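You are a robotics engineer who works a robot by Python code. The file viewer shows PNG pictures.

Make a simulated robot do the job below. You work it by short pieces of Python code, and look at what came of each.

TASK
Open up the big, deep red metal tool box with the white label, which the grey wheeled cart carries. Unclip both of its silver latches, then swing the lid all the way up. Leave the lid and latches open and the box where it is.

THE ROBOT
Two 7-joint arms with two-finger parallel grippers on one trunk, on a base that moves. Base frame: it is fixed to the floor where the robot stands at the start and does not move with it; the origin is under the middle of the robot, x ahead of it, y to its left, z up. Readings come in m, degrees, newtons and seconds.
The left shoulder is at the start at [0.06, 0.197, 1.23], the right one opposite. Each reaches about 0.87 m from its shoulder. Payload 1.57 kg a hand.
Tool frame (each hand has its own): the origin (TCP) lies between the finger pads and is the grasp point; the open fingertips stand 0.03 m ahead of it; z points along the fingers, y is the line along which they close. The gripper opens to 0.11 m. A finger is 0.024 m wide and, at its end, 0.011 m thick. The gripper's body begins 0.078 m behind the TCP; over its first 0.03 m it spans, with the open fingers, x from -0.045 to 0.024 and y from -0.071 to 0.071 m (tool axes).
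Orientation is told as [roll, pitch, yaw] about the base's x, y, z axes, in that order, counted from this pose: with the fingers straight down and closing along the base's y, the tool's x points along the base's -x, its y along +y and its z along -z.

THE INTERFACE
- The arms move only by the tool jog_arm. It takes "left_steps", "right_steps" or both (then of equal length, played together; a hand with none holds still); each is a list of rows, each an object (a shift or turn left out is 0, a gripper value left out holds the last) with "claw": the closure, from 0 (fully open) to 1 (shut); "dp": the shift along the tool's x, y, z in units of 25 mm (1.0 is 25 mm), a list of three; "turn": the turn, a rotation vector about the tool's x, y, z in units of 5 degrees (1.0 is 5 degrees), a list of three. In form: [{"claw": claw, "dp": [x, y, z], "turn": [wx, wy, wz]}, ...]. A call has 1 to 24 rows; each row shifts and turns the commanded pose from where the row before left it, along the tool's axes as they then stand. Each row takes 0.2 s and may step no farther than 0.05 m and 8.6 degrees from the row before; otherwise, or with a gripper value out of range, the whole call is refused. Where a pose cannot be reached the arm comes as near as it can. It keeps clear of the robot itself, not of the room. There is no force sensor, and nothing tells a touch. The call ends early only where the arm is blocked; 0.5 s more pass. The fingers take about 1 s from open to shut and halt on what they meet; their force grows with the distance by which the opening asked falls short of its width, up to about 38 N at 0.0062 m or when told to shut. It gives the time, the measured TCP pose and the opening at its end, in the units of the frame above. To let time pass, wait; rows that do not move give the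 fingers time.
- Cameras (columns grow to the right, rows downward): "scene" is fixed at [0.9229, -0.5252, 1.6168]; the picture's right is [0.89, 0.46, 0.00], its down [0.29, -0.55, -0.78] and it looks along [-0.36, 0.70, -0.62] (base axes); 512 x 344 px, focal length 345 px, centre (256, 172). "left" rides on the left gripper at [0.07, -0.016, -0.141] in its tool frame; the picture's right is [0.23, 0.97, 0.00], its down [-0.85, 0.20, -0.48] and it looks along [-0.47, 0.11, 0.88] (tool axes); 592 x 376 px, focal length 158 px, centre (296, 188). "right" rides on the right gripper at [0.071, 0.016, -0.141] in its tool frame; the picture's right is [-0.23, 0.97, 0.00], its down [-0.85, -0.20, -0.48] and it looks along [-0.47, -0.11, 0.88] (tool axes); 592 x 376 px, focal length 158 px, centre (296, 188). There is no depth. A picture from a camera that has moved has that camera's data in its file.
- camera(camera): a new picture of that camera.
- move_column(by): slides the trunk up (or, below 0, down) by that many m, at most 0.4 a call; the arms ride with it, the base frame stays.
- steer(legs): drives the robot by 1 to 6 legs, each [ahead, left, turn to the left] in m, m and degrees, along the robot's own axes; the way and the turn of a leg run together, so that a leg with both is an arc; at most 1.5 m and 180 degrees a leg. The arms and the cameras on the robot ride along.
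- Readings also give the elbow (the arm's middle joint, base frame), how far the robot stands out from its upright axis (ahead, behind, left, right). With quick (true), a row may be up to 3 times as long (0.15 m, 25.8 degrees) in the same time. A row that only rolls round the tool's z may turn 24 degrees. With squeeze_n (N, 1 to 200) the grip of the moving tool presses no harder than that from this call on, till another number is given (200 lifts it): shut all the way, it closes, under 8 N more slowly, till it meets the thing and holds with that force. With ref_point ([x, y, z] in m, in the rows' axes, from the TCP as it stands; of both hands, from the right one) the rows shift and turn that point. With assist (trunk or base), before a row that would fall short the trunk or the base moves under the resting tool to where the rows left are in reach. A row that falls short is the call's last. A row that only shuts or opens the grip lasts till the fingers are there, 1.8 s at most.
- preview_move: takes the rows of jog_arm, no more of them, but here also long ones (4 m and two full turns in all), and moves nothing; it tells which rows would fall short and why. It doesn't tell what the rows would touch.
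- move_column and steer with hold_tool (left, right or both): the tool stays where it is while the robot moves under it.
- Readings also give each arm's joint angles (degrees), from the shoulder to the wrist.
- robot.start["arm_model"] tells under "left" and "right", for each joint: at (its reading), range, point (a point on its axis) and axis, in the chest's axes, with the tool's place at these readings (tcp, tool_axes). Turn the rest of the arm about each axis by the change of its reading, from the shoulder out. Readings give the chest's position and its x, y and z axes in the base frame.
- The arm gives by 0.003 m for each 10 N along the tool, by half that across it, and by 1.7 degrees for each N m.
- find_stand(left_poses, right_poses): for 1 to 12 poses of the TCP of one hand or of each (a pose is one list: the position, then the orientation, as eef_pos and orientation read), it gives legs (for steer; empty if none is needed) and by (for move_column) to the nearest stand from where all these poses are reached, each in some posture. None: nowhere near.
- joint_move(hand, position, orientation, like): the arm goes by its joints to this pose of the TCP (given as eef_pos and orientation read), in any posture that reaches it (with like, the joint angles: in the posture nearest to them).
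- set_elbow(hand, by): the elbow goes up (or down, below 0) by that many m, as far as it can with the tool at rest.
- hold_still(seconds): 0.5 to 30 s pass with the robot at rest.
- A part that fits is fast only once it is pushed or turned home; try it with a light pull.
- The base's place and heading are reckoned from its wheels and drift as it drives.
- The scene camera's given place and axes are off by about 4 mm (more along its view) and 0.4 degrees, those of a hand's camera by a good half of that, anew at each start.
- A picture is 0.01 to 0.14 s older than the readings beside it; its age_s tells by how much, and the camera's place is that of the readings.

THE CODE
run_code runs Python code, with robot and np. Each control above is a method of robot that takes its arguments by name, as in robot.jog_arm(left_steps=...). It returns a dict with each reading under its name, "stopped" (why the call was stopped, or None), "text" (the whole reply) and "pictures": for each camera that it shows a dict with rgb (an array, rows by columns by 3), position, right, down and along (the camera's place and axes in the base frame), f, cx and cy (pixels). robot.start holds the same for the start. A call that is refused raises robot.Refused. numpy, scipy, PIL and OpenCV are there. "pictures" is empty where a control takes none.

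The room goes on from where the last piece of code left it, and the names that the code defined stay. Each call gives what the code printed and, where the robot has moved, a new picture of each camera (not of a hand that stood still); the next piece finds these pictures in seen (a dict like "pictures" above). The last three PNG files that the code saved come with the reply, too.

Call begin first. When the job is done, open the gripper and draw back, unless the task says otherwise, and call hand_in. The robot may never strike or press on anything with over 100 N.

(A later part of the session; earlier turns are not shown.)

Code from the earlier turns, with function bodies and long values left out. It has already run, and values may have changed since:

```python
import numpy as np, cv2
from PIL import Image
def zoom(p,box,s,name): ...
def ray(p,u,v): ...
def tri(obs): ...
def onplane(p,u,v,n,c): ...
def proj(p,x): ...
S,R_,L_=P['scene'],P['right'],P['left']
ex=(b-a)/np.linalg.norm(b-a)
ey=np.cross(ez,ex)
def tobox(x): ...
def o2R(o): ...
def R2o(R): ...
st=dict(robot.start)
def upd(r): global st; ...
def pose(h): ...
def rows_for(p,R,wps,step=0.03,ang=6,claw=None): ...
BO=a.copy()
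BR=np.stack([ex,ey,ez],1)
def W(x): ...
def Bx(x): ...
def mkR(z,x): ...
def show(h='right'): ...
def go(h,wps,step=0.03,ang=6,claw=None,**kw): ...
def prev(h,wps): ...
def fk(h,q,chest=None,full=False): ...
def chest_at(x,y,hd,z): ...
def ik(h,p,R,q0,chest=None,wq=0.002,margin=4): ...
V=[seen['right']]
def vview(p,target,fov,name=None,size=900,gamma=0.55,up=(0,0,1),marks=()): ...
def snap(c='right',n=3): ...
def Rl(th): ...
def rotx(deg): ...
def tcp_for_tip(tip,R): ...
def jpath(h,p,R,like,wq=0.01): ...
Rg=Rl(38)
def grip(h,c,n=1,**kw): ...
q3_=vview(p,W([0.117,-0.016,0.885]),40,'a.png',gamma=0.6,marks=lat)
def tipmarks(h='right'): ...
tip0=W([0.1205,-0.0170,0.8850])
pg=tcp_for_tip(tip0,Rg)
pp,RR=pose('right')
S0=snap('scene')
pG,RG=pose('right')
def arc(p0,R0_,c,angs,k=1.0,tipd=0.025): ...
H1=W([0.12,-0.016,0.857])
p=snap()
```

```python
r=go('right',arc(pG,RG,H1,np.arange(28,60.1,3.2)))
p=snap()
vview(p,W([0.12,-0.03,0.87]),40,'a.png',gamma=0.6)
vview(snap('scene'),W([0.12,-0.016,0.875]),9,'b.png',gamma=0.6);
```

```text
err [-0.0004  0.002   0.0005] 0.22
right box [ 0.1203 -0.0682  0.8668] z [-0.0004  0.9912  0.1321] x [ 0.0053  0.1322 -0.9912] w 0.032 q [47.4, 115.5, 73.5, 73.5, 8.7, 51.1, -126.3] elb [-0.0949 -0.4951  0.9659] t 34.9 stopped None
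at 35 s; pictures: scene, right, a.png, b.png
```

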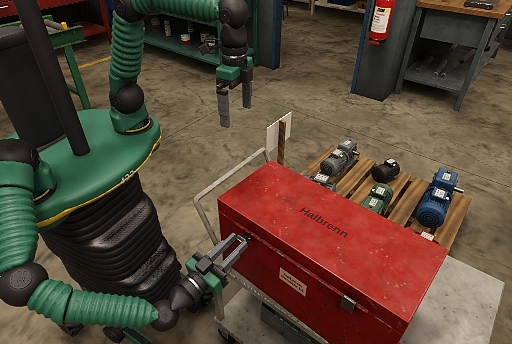

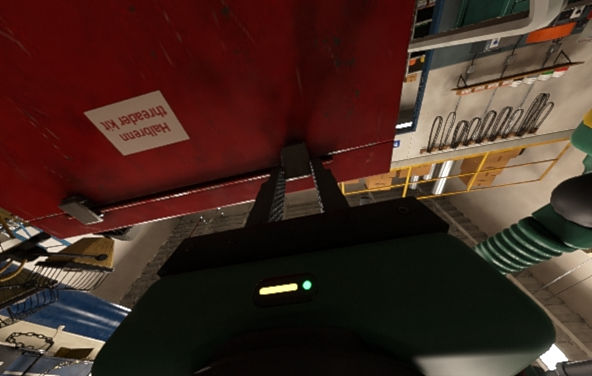

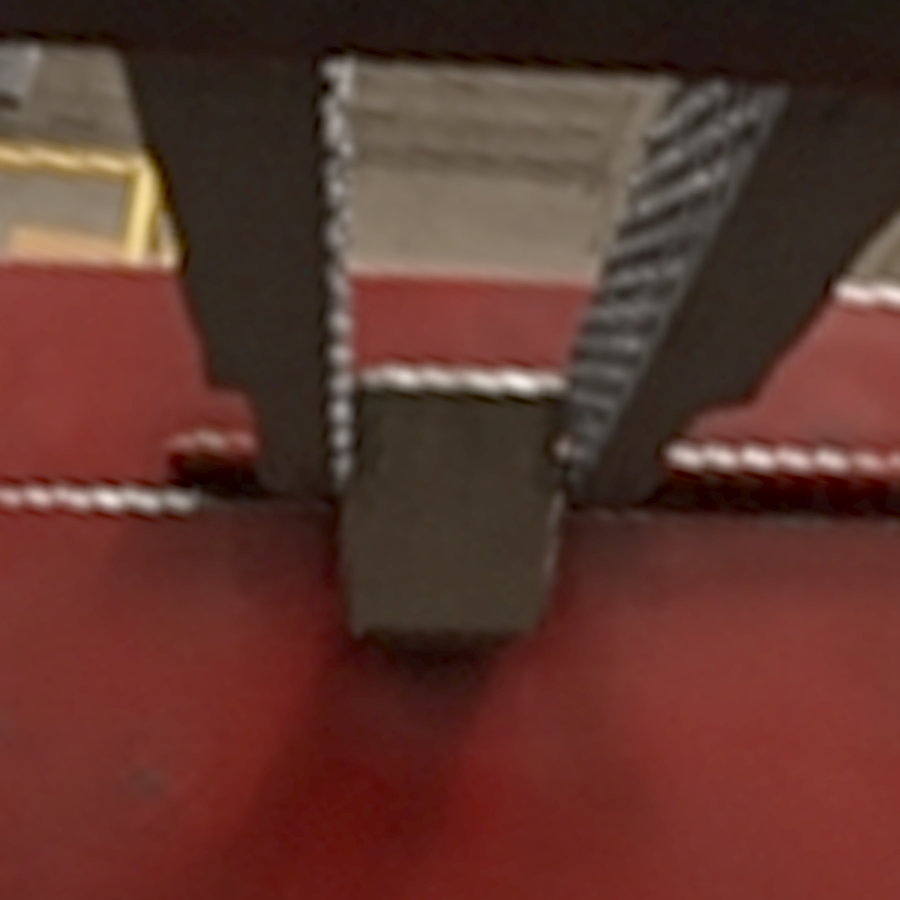

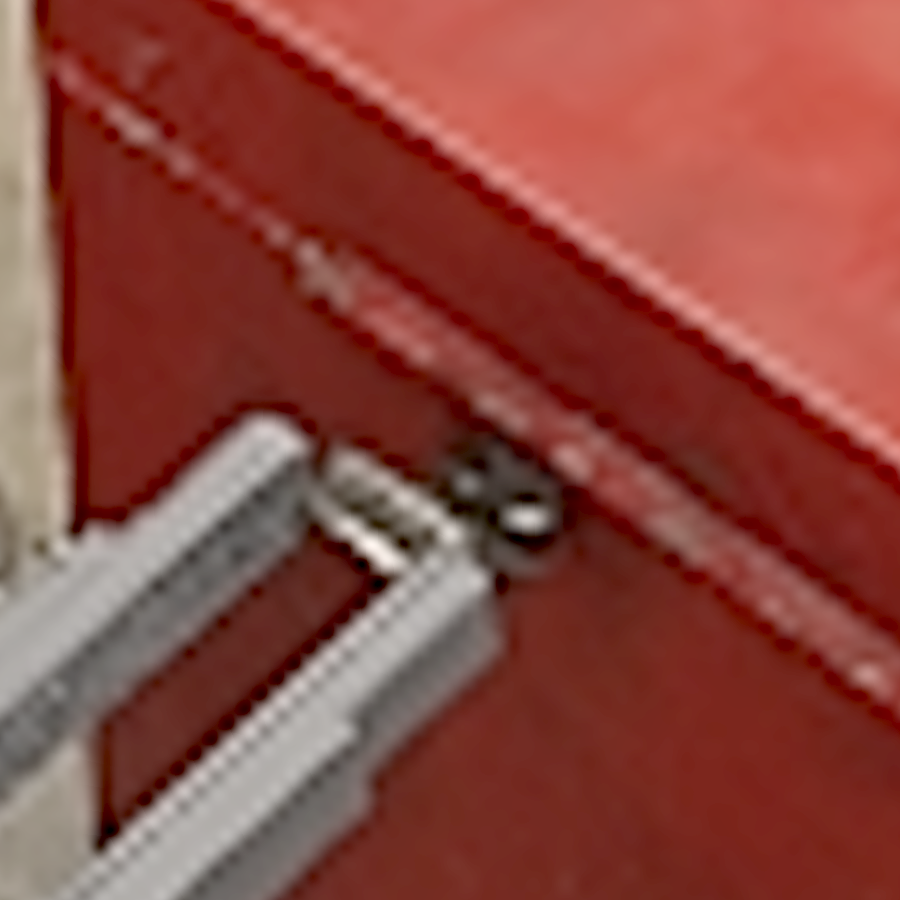

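```python
r=grip('right',1.0,squeeze_n=8)
p60,R60=arc(pG,RG,H1,[60])[0]
r=go('right',arc(p60,R60,H1,np.arange(4,28.1,4),k=0.0,tipd=0.0235))
p=snap()
vview(p,W([0.12,-0.03,0.86]),40,'a.png',gamma=0.6)
vview(snap('scene'),W([0.12,-0.016,0.865]),9,'b.png',gamma=0.6);
```

```text
width 0.032 None
err [ 0.0005 -0.0009  0.0045] 0.3
right box [ 0.1219 -0.073   0.8549] z [-0.0004  0.99    0.1408] x [ 0.0042  0.1408 -0.99  ] w 0.032 q [47.0, 117.3, 73.4, 70.8, 8.6, 53.1, -127.4] elb [-0.0992 -0.4914  0.9531] t 37.3 stopped None
at 37 s; pictures: scene, right, a.png, b.png
```

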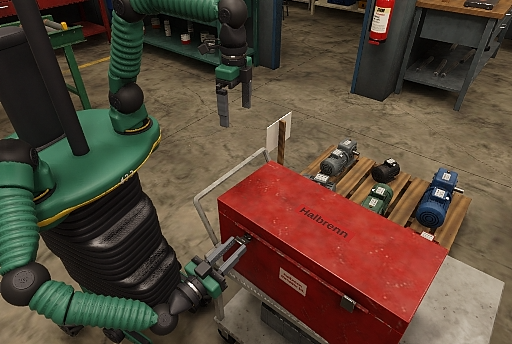

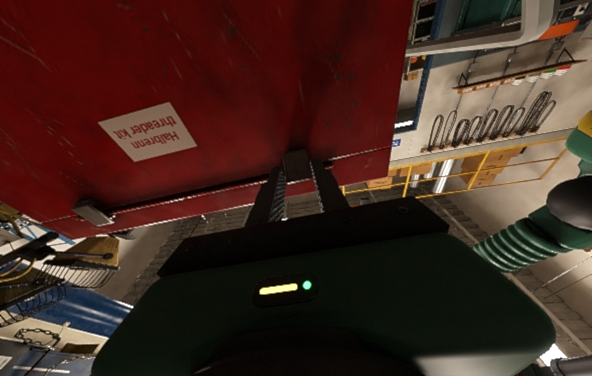

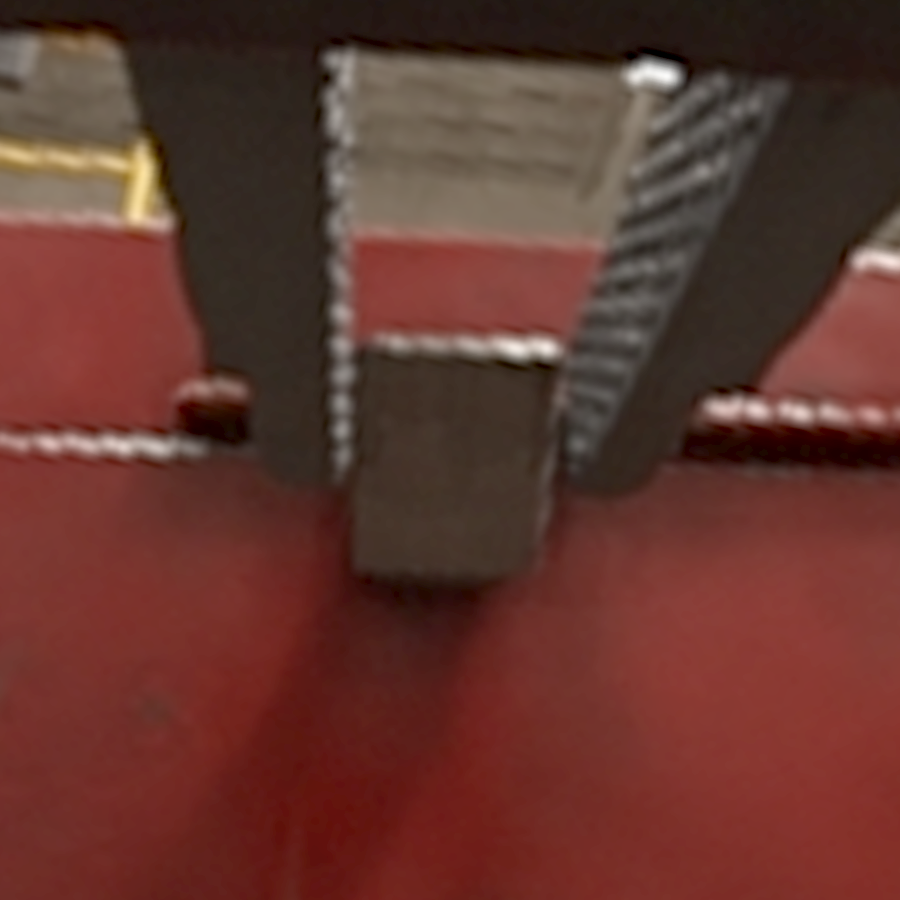

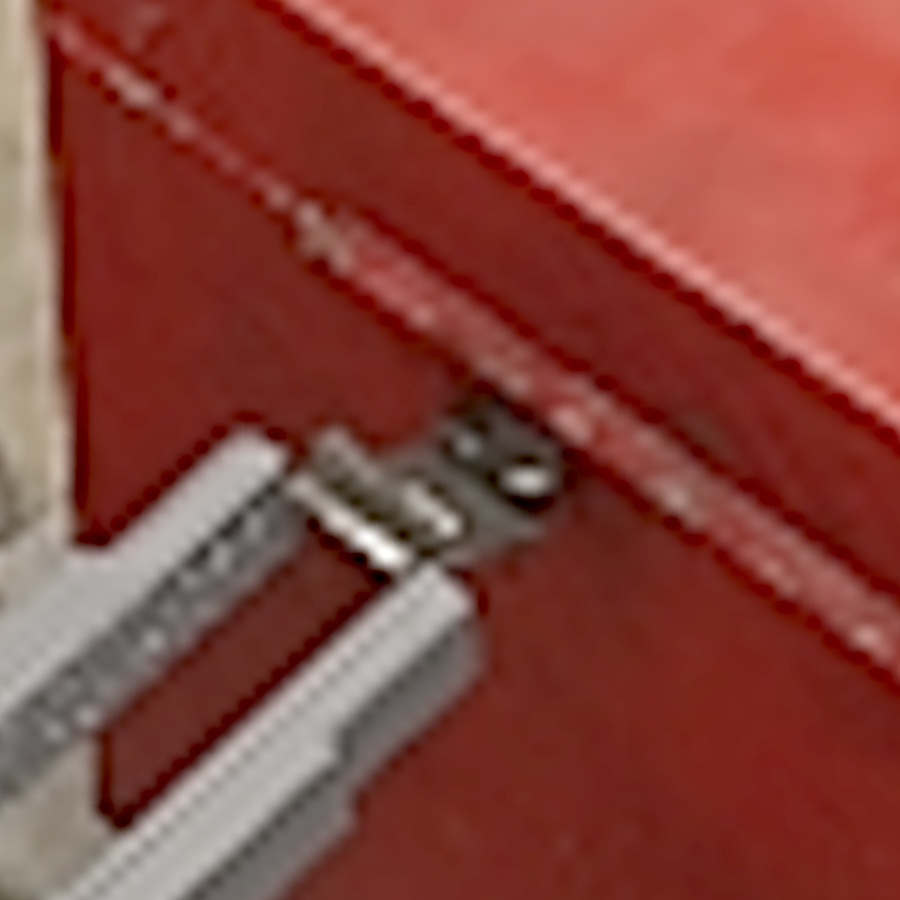

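```python
r=grip('right',0.55,squeeze_n=20)
pp,RR=pose('right');show()
r=go('right',[(pp+BR@np.array([0,-0.04,0.0]),RR),(W([0.14,-0.13,0.88]),Rl(85))],step=0.02)
p=snap();V.append(p)
def latch_marks(bx,ang,H=(-0.016,0.857)):
    t=np.radians(ang);return [W([bx+s*0.016,H[0]-0.039*np.sin(t),H[1]+0.039*np.cos(t)]) for s in(-1,1)]
qa=vview(p,W([0.12,-0.03,0.86]),30,'a.png',gamma=0.6,marks=sum([latch_marks(0.12,t) for t in (45,60,75,90)],[]))
qs=vview(snap('scene'),W([0.12,-0.016,0.865]),9,'b.png',gamma=0.6);
```

```text
width 0.05 None
right box [ 0.1204 -0.0735  0.8523] z [0.0016 0.9905 0.1374] x [ 0.0012  0.1374 -0.9905] w 0.05 q [47.0, 117.2, 73.1, 70.7, 8.4, 53.2, -127.3] elb [-0.0996 -0.4912  0.9526] t 37.8 stopped None
err [-0.0007 -0.0002 -0.0009] 0.11
right box [ 0.1394 -0.1304  0.8791] z [-0.0018  0.9962 -0.0872] x [-0.0006 -0.0872 -0.9962] w 0.05 q [53.5, 101.9, 68.3, 79.0, 6.0, 48.9, -116.8] elb [-0.0924 -0.5382  1.0295] t 39.6 stopped None
at 40 s; pictures: scene, right, a.png, b.png
```

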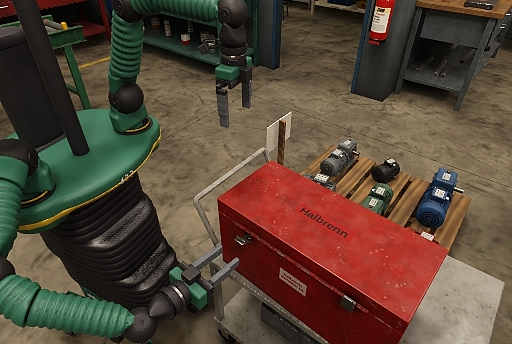

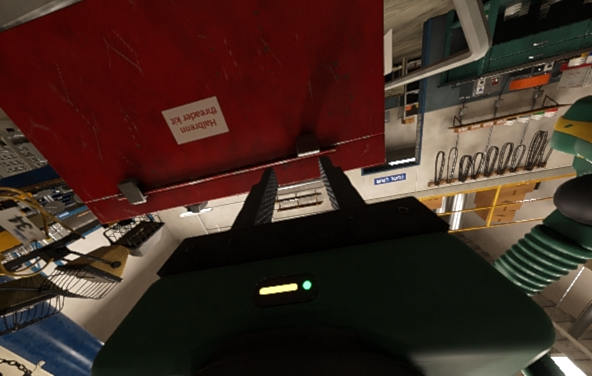

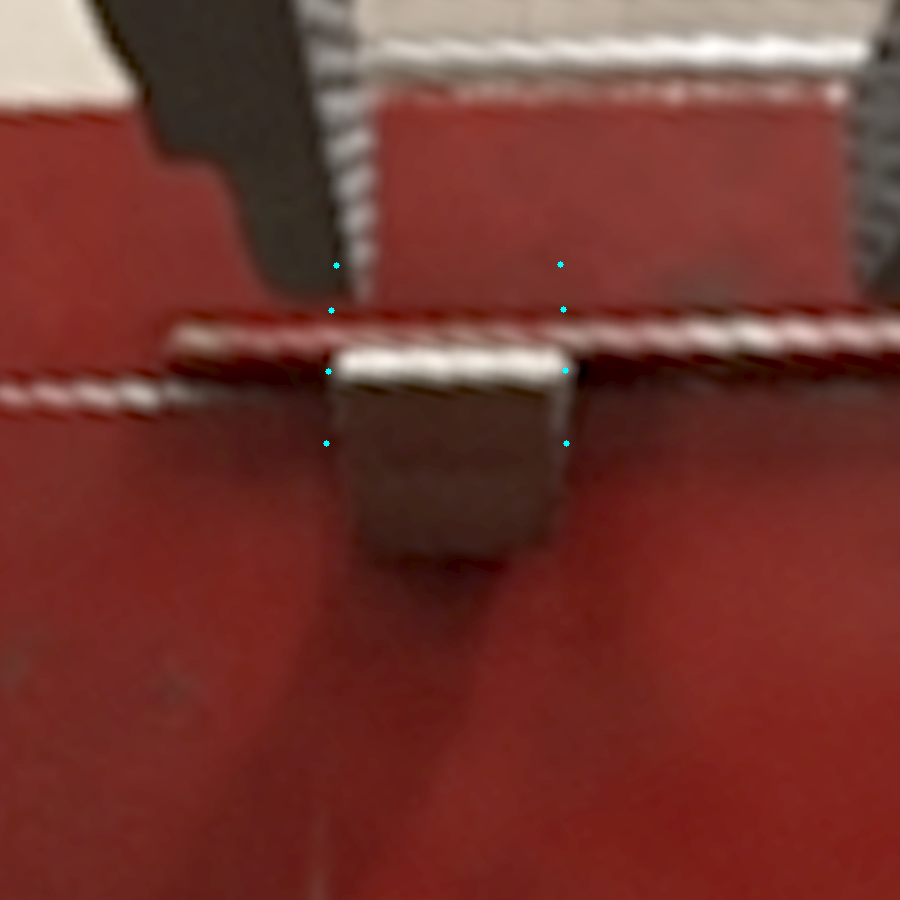

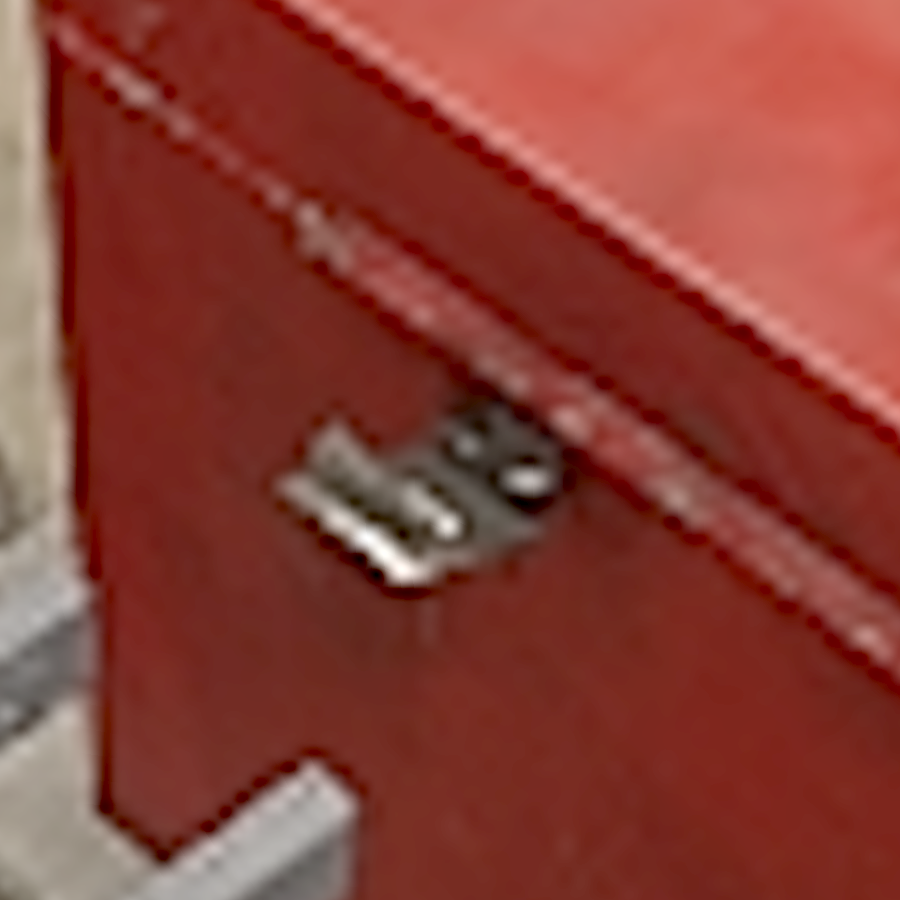

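```python
Rq=Rl(72)
g=H1+rotx(76)@np.array([0,0,0.031])
pq=g-0.020*Rq[:,2]
r=go('right',[(pq-0.035*Rq[:,2],Rq),(pq,Rq)],step=0.012)
r=grip('right',1.0,squeeze_n=5)
r=upd(robot.hold_still(seconds=0.5));show()
pG2,RG2=pose('right')
vview(snap(),W([0.12,-0.03,0.86]),30,'a.png',gamma=0.6,marks=sum([latch_marks(0.12,t) for t in (60,75,90,105)],[]))
r=go('right',arc(pG2,RG2,H1,np.arange(2,16.1,2),k=1.0,tipd=0.02))
vview(snap(),W([0.12,-0.03,0.86]),30,'b.png',gamma=0.6,marks=sum([latch_marks(0.12,t) for t in (60,75,90,105)],[]))
qs=vview(snap('scene'),W([0.12,-0.016,0.865]),9,'c.png',gamma=0.6);
```

```text
err [ 0.0007  0.0007 -0.0004] 0.16
right box [ 0.1205 -0.0642  0.8703] z [ 0.0004  0.9511 -0.309 ] x [ 0.0027 -0.309  -0.9511] w 0.05 q [46.1, 92.2, 65.1, 88.3, 4.4, 31.8, -108.9] elb [-0.0666 -0.5088  1.0812] t 41.5 stopped None
width 0.0321 None
right box [ 0.1212 -0.0632  0.8706] z [ 0.0051  0.9489 -0.3156] x [-0.0005 -0.3156 -0.9489] w 0.0321 q [46.1, 91.9, 65.0, 88.6, 4.5, 31.2, -108.6] elb [-0.0672 -0.5102  1.0836] t 43.8 stopped None
err [-0.0006 -0.001   0.0022] 0.48
right box [ 0.1209 -0.0663  0.8593] z [ 0.0017  0.9994 -0.0348] x [ 0.0025 -0.0348 -0.9994] w 0.0321 q [48.2, 109.3, 71.0, 78.9, 5.1, 42.7, -120.4] elb [-0.0873 -0.5073  0.9944] t 45.7 stopped None
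at 46 s; pictures: scene, right, a.png, b.png, c.png
```

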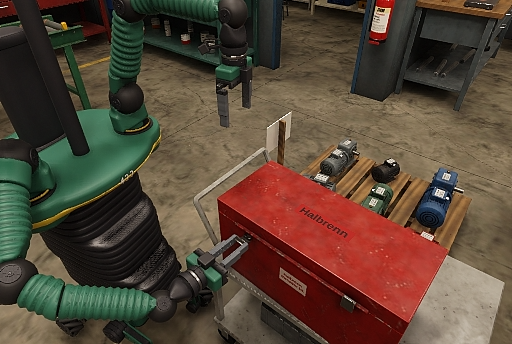

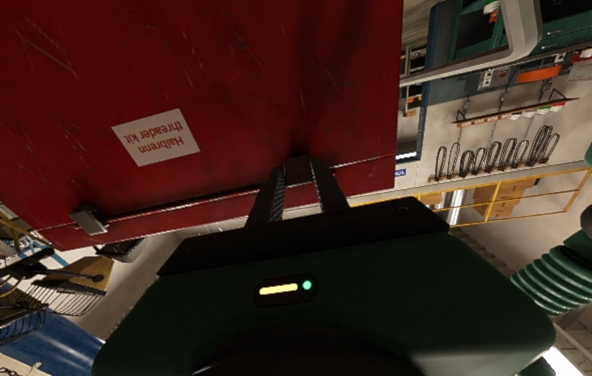

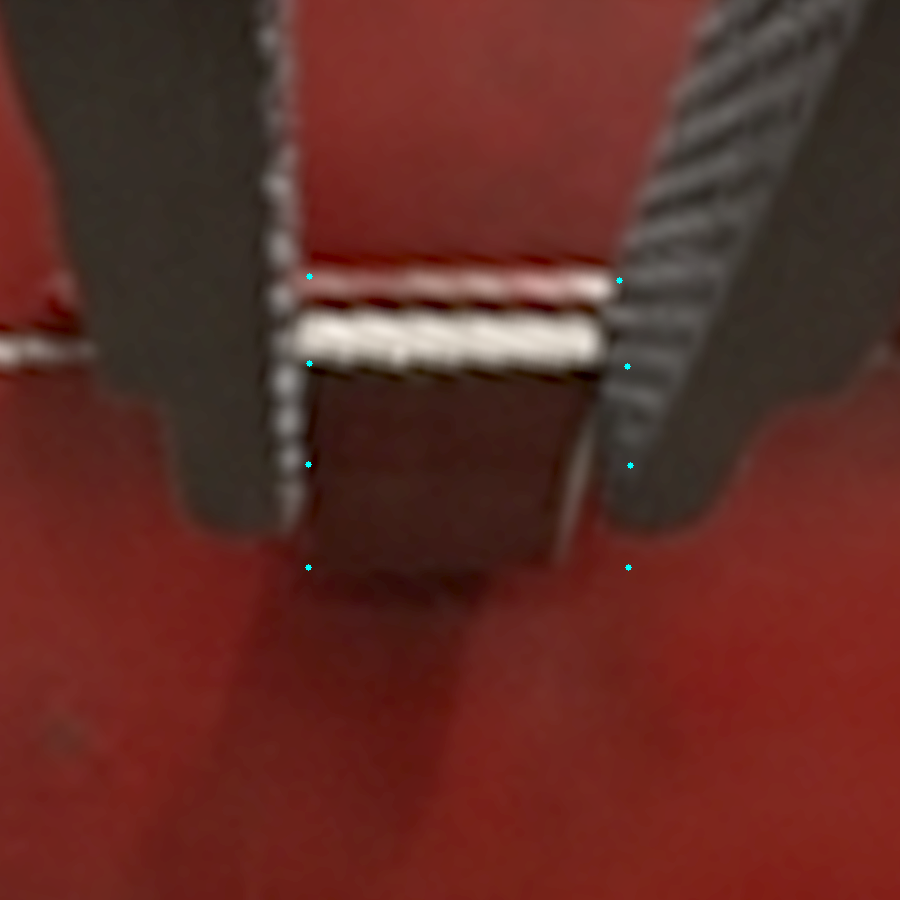

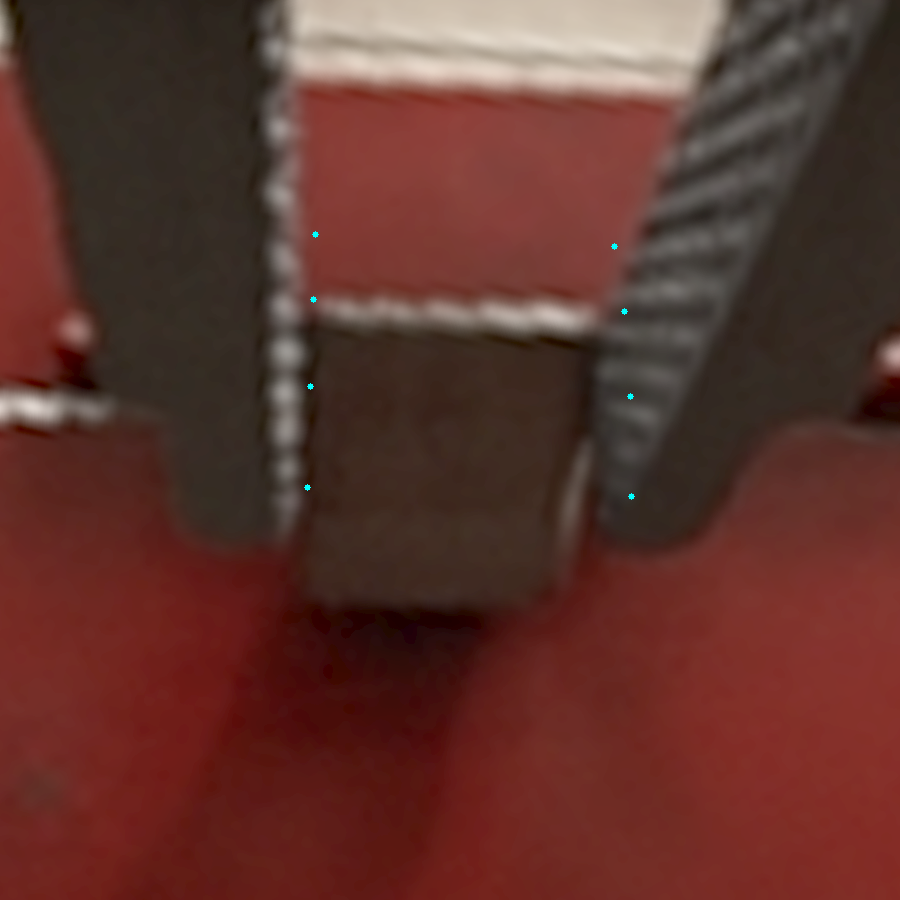

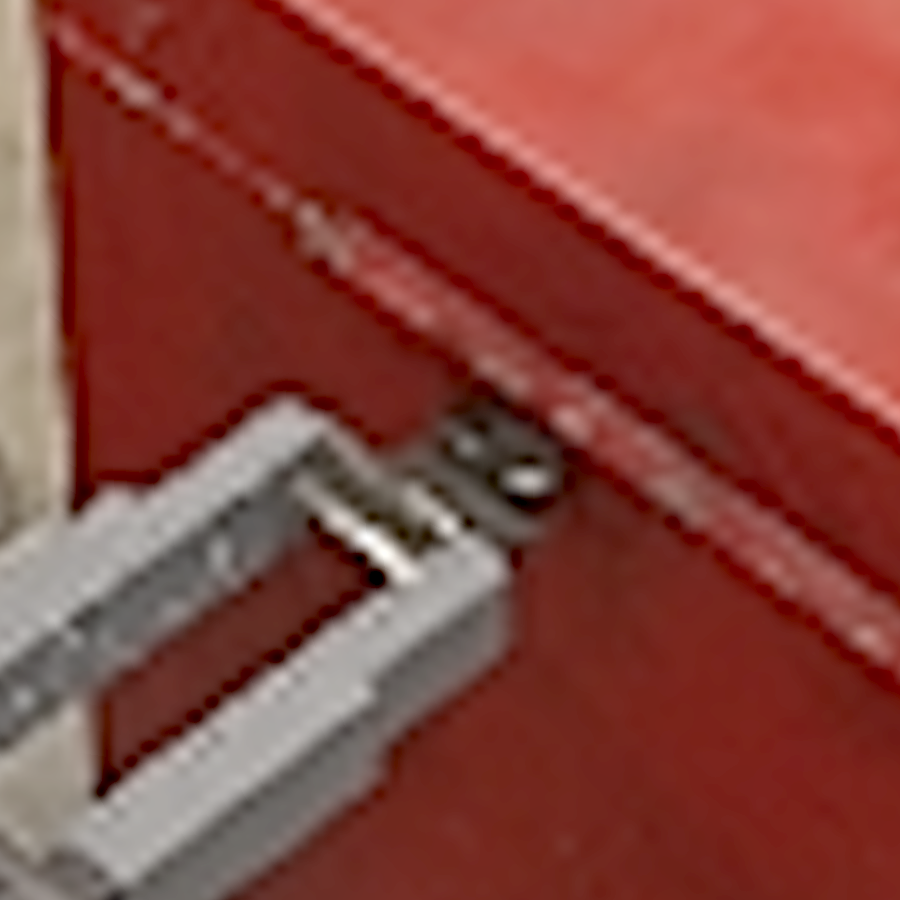

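```python
r=grip('right',0.52,squeeze_n=20)
pp,RR=pose('right')
r=go('right',[(pp+BR@np.array([0,-0.045,0.0]),RR),(W([0.10,-0.20,0.98]),Rl(45)),(W([0.05,-0.30,1.0]),Rl(10))],step=0.03)
def topdown(p,z,name=None,x0=-0.9,x1=0.7,y0=-0.9,y1=0.3,s=800,gamma=0.7):
    xs=np.arange(x0,x1,1/s);ys=np.arange(y1,y0,-1/s);X,Y=np.meshgrid(xs,ys)
    D=BO+X[...,None]*BR[:,0]+Y[...,None]*BR[:,1]+np.array([0,0,z])-p['position']
    zz=D@p['along'];mx=(p['cx']+p['f']*(D@p['right'])/zz-.5).astype('f4');my=(p['cy']+p['f']*(D@p['down'])/zz-.5).astype('f4');mx[zz<0.01]=-5
    im=cv2.remap(p['rgb'],mx,my,cv2.INTER_CUBIC);im=(255*(im/255.)**gamma).astype('u1')
    for x in np.arange(np.ceil(x0*10),x1*10)/10:
        for y in np.arange(np.ceil(y0*10),y1*10)/10:
            cv2.circle(im,(int((x-x0)*s),int((y1-y)*s)),2,(0,255,255),-1)
        cv2.putText(im,'%.1f'%x,(int((x-x0)*s)-12,14),0,0.45,(255,255,0),1)
    for y in np.arange(np.ceil(y0*10),y1*10)/10: cv2.putText(im,'%.1f'%y,(2,int((y1-y)*s)+4),0,0.45,(255,255,0),1)
    if name: Image.fromarray(im).save(name)
    return im
p=snap();V.append(p);print(Bx(p['position']))
topdown(p,0.03,'a.png');topdown(R_,0.03,'b.png');topdown(S,0.03,'c.png');
```

```text
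width 0.0527 None
err [0.0025 0.0009 0.    ] 0.4
right box [ 0.0523 -0.2986  1.    ] z [ 0.0029  0.1685 -0.9857] x [ 0.0035 -0.9857 -0.1685] w 0.0527 q [50.8, 24.5, 50.9, 109.6, -11.5, 53.0, -72.6] elb [-0.2078 -0.4395  1.3855] t 50.1 stopped None
[ 0.0352 -0.3919  1.126 ]
at 50 s; pictures: scene, right, a.png, b.png, c.png
```

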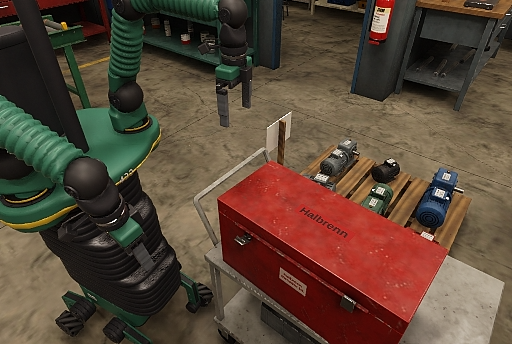

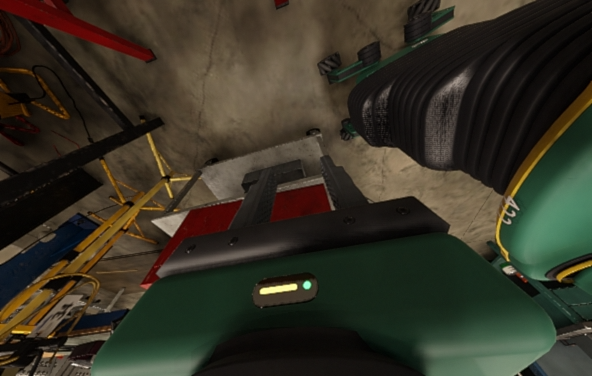

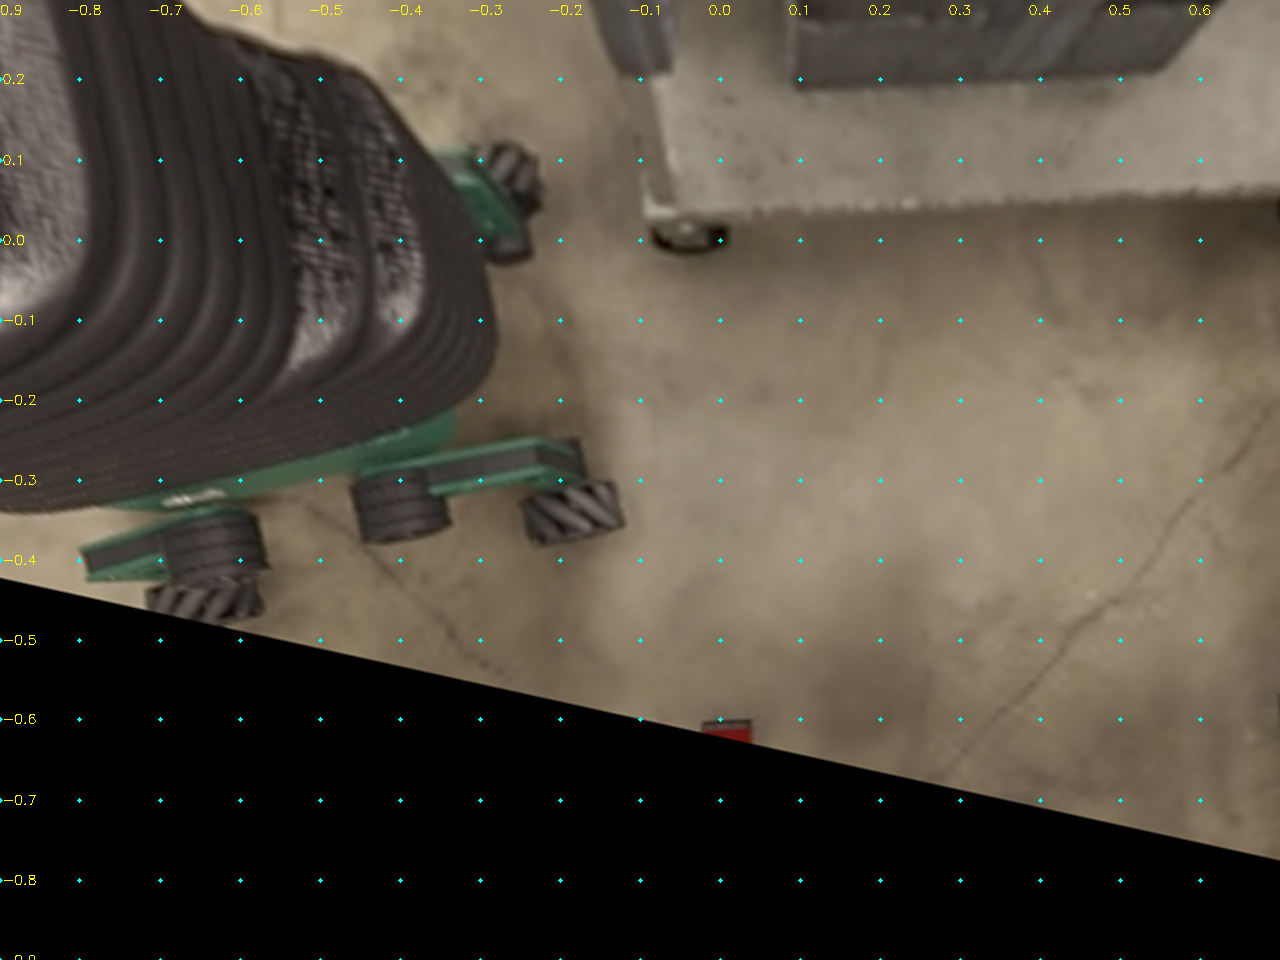

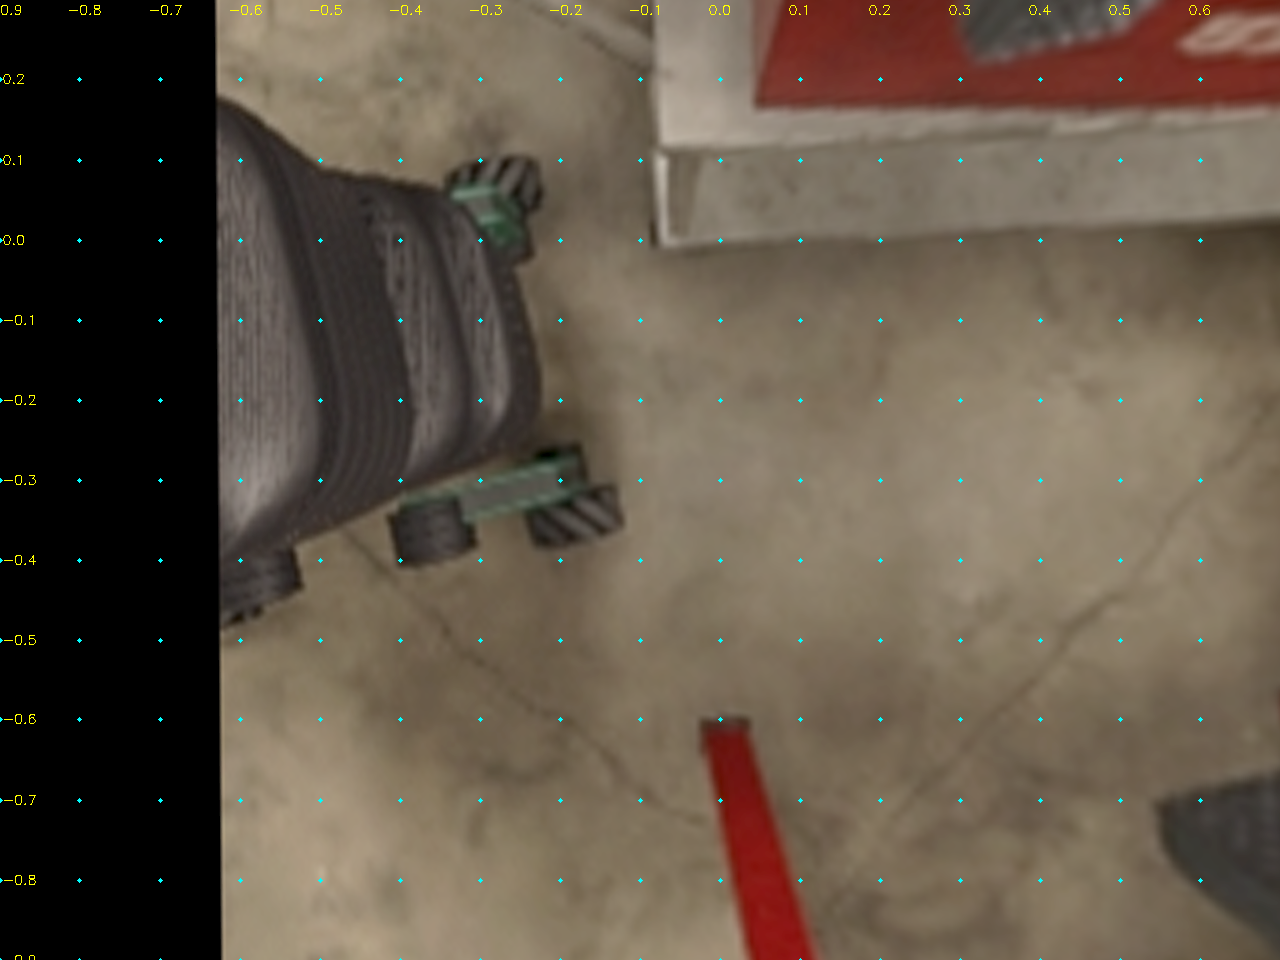

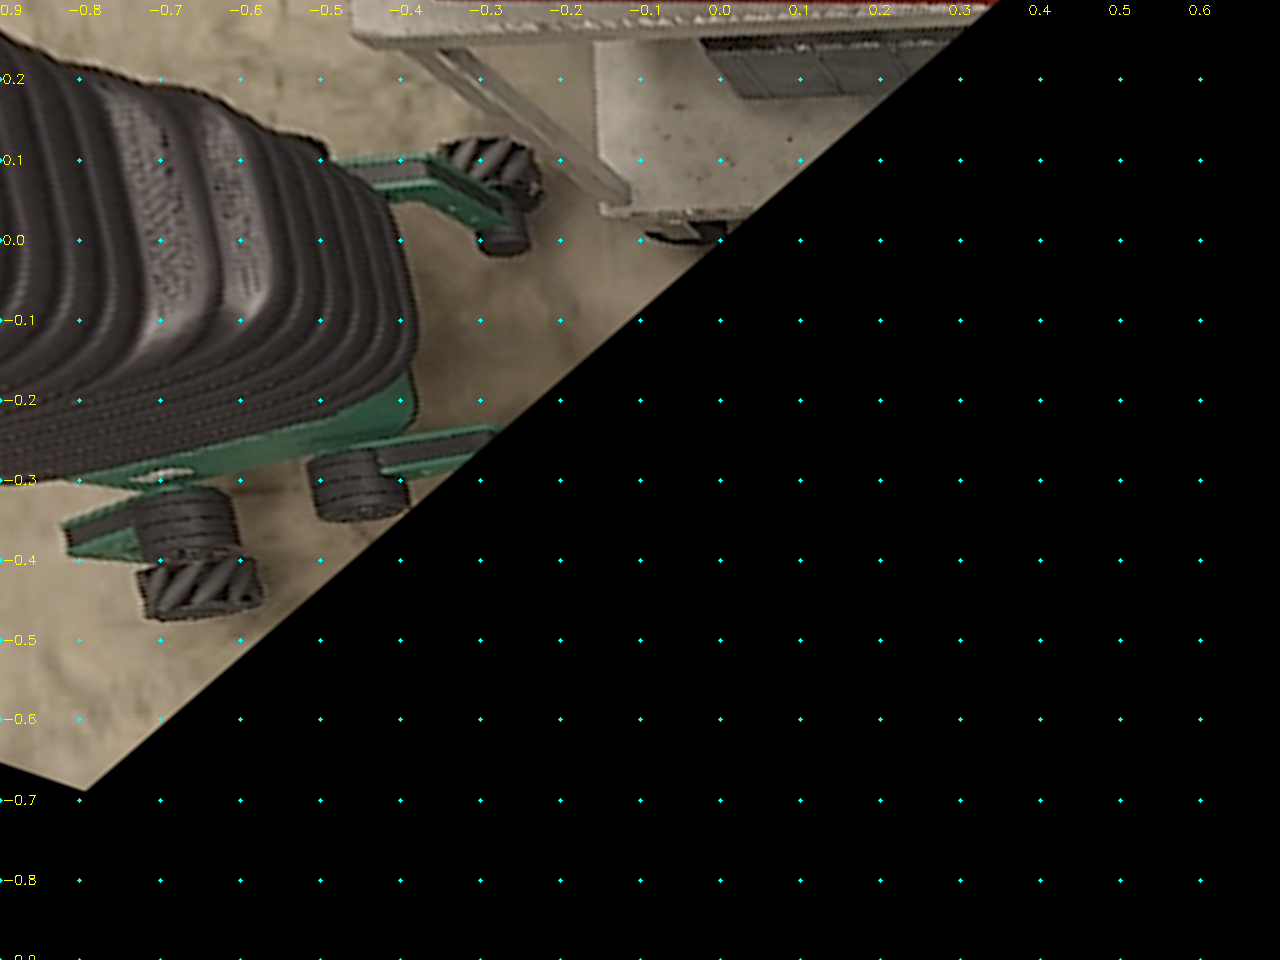

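```python
HD=np.degrees(np.arctan2(ex[1],ex[0]))
def chest_box(bx,by,hd,z):
    w=W([bx,by,0]);return chest_at(w[0],w[1],HD+hd,z)
def test(h,ch,poses,q,wq=0.01):
    for nm,(p_,R) in poses:
        q,e,ea=ik(h,p_,R,q,chest=ch,wq=wq)
        _,_,pts,_=fk(h,q,ch,True)
        print('  ',nm,q.round(0),round(e,4),round(ea,1),'elb',Bx(pts[3]).round(2),'wr',Bx(pts[5]).round(2))
H2=W([0.45,-0.016,0.857])
poses=[]
for t in (0,25,50,60):
    R=Rl(38+t);tip=H2+rotx(t)@np.array([0,0,0.028]);poses.append((t,(tcp_for_tip(tip,R),R)))
for bx in (-0.16,-0.10):
  for z in (1.11,):
    ch=chest_box(bx,-0.315,0,z)
    print(bx,z,'right');test('right',ch,poses,[20,56,43,87,3,32,-75])
    print(bx,z,'left');test('left',ch,poses,[0,56,0,87,60,60,-60])
qa=vview(V[3],W([0.45,-0.016,0.875]),16,'a.png',gamma=0.6)
qb=vview(V[5],W([0.45,-0.016,0.875]),16,'b.png',gamma=0.6)
qc=vview(S0,W([0.45,-0.016,0.875]),9,'c.png',gamma=0.6)
```

```text
-0.16 1.11 right
   0 [-27.  86.  35.  13.  -0.  61. -65.] 0.0081 2.6 elb [ 0.17 -0.35  1.1 ] wr [ 0.43 -0.19  1.1 ]
   25 [ -9.  90.  55.  36.  11.  47. -92.] 0.0 0.0 elb [ 0.2  -0.44  1.09] wr [ 0.45 -0.27  1.01]
   50 [ -14.  109.   69.   13.   26.   64. -115.] 0.0026 0.9 elb [ 0.17 -0.41  1.  ] wr [ 0.44 -0.31  0.89]
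   60 [ -14.  113.   72.   13.   33.   66. -123.] 0.0112 3.7 elb [ 0.16 -0.41  0.98] wr [ 0.43 -0.31  0.85]
-0.16 1.11 left
   0 [ -1.  58.  10.  67. 130. -71. -59.] 0.0 0.0 elb [ 0.18 -0.13  1.25] wr [ 0.45 -0.18  1.1 ]
   25 [-15.  73.   0.  55. 120. -85. -50.] 0.0 0.0 elb [ 0.19 -0.2   1.17] wr [ 0.45 -0.27  1.01]
   50 [ -21.  105.  -10.   13.  112. -104.  -61.] 0.0013 0.4 elb [ 0.17 -0.21  1.  ] wr [ 0.45 -0.31  0.89]
   60 [ -21.  109.  -14.   13.  108. -106.  -59.] 0.0102 3.4 elb [ 0.16 -0.21  0.98] wr [ 0.43 -0.31  0.84]
-0.1 1.11 right
   0 [-19.  71.  37.  50.  -2.  44. -62.] 0.0 0.0 elb [ 0.24 -0.39  1.19] wr [ 0.45 -0.18  1.1 ]
   25 [  4.  86.  63.  66.   0.  29. -88.] 0.0 0.0 elb [ 0.27 -0.5   1.12] wr [ 0.45 -0.27  1.01]
   50 [   9.  112.   82.   57.    5.   40. -117.] 0.0 0.0 elb [ 0.25 -0.52  0.99] wr [ 0.45 -0.31  0.88]
   60 [   3.  120.   89.   45.    9.   52. -125.] 0.0 0.0 elb [ 0.23 -0.49  0.96] wr [ 0.45 -0.31  0.83]
-0.1 1.11 left
   0 [ -4.  48.   5.  88. 132. -62. -52.] 0.0 0.0 elb [ 0.21 -0.14  1.29] wr [ 0.45 -0.18  1.1 ]
   25 [-20.  63.  -3.  78. 123. -78. -39.] 0.0 0.0 elb [ 0.23 -0.21  1.22] wr [ 0.45 -0.27  1.01]
   50 [-27.  84. -11.  59. 118. -96. -37.] 0.0 0.0 elb [ 0.24 -0.25  1.11] wr [ 0.45 -0.31  0.88]
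   60 [ -28.   95.  -14.   47.  116. -104.  -40.] 0.0 0.0 elb [ 0.23 -0.25  1.05] wr [ 0.45 -0.31  0.83]
at 50 s; pictures: a.png, b.png, c.png
```

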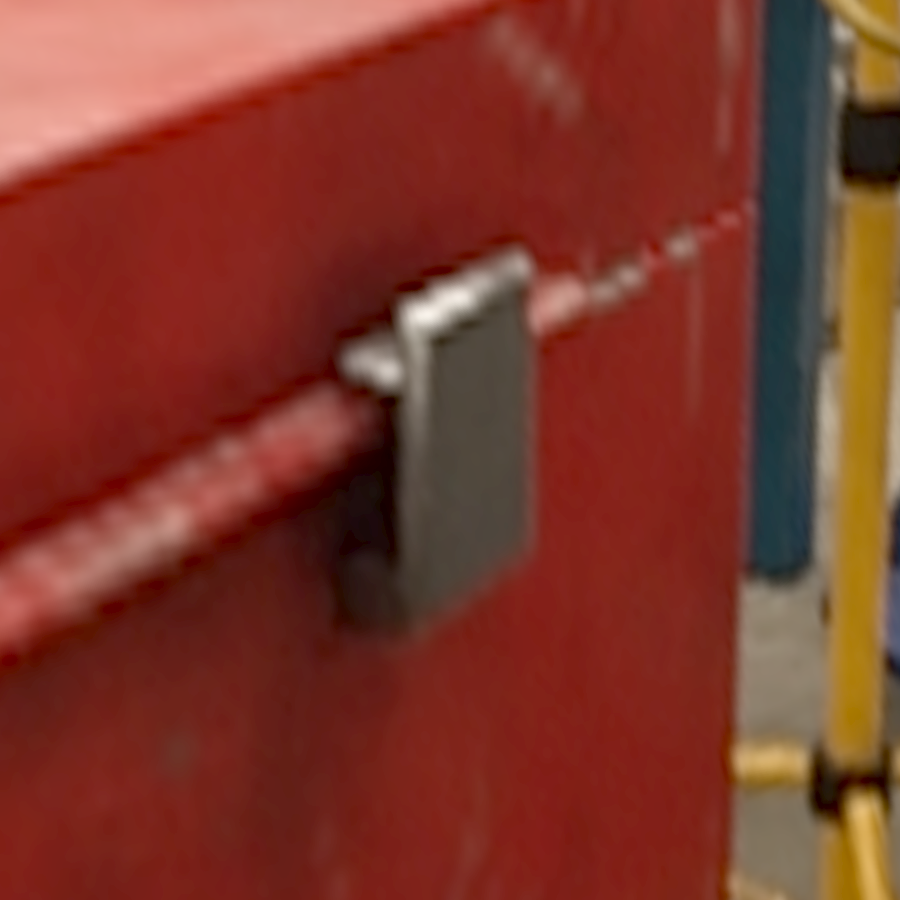

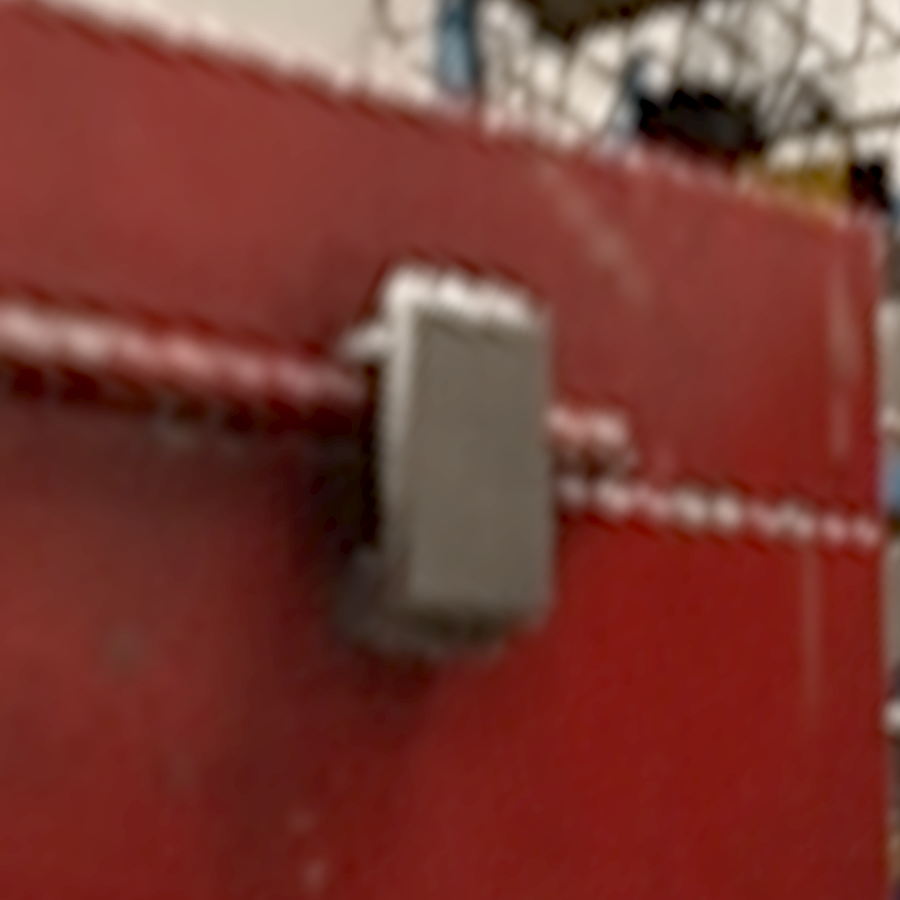

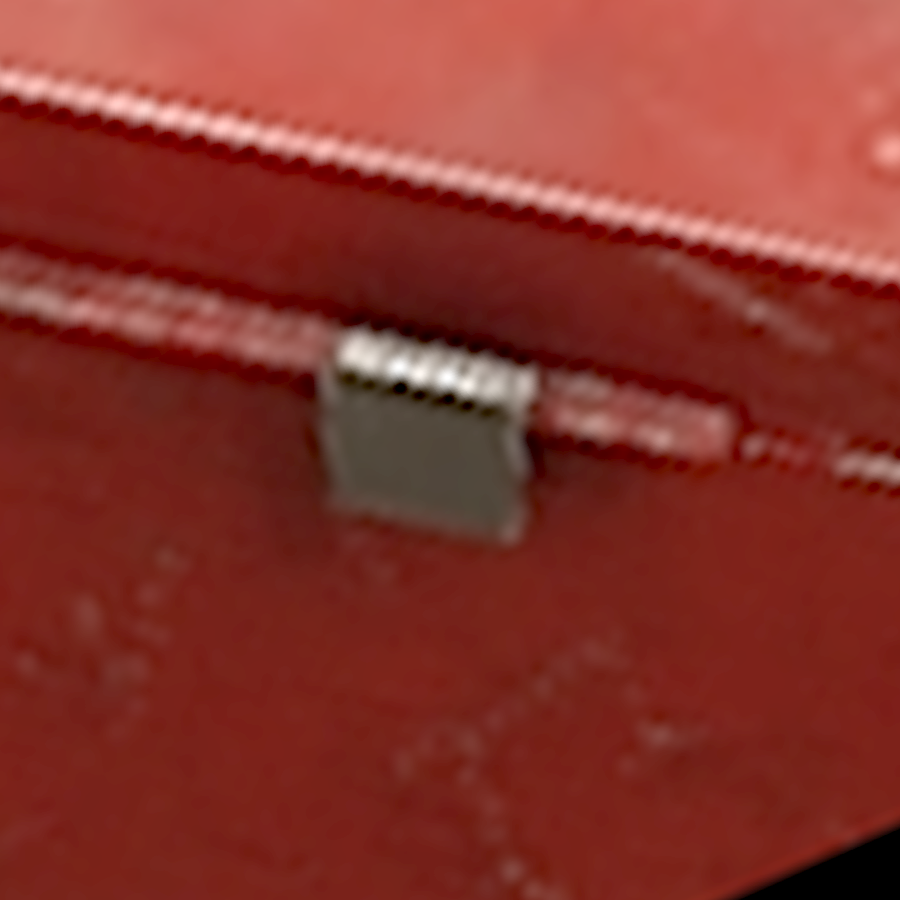

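```python
x,y,hd=st['robot x, y, heading']
d=W([-0.45,-0.315,0])[:2]-np.array([x,y]);print(d)
r=upd(robot.steer(legs=[[float(d[0]),float(d[1]),0],[0,0,float(HD)]]));print(r['text'])
x,y,hd=st['robot x, y, heading'];print(Bx([x,y,0]),hd-HD)
pl=snap('left');pr=snap('right');ps=snap('scene')
topdown(pl,0.03,'a.png');topdown(pr,0.03,'b.png');topdown(ps,0.03,'c.png');
```

```text
[-0.0288 -0.1189]
time: 52.8
left_eef_pos: [0.4799, -0.0396, 1.1704]
left_orientation: [0.6, 0.1, -13.2]
left_width: 0.1099
left_joint angles: [1.3, 13.0, -0.1, 82.2, 0.1, 84.8, -1.5]
left_elbow: [0.1758, 0.0376, 1.4042]
right_eef_pos: [0.3679, -0.4475, 0.9979]
right_orientation: [0.1, -10.2, 63.3]
right_width: 0.0527
right_joint angles: [50.5, 24.3, 51.0, 109.6, -11.5, 53.0, -72.2]
right_elbow: [0.0728, -0.4486, 1.3855]
trunk travel left (down, up): [-0.606, 0.384]
robot x, y, heading: [-0.0288, -0.1203, -13.2]
stands out: [0.523, 0.318, 0.305, 0.37]
chest position: [-0.0299, -0.1318, 1.1098]
chest axes: [[0.9733, -0.2295, -0.0018], [0.2295, 0.9733, 0.0098], [-0.0005, -0.01, 1.0]]
[-0.4486 -0.316   0.    ] 0.3031503112078653
at 53 s; pictures: scene, right, left, a.png, b.png, c.png
```

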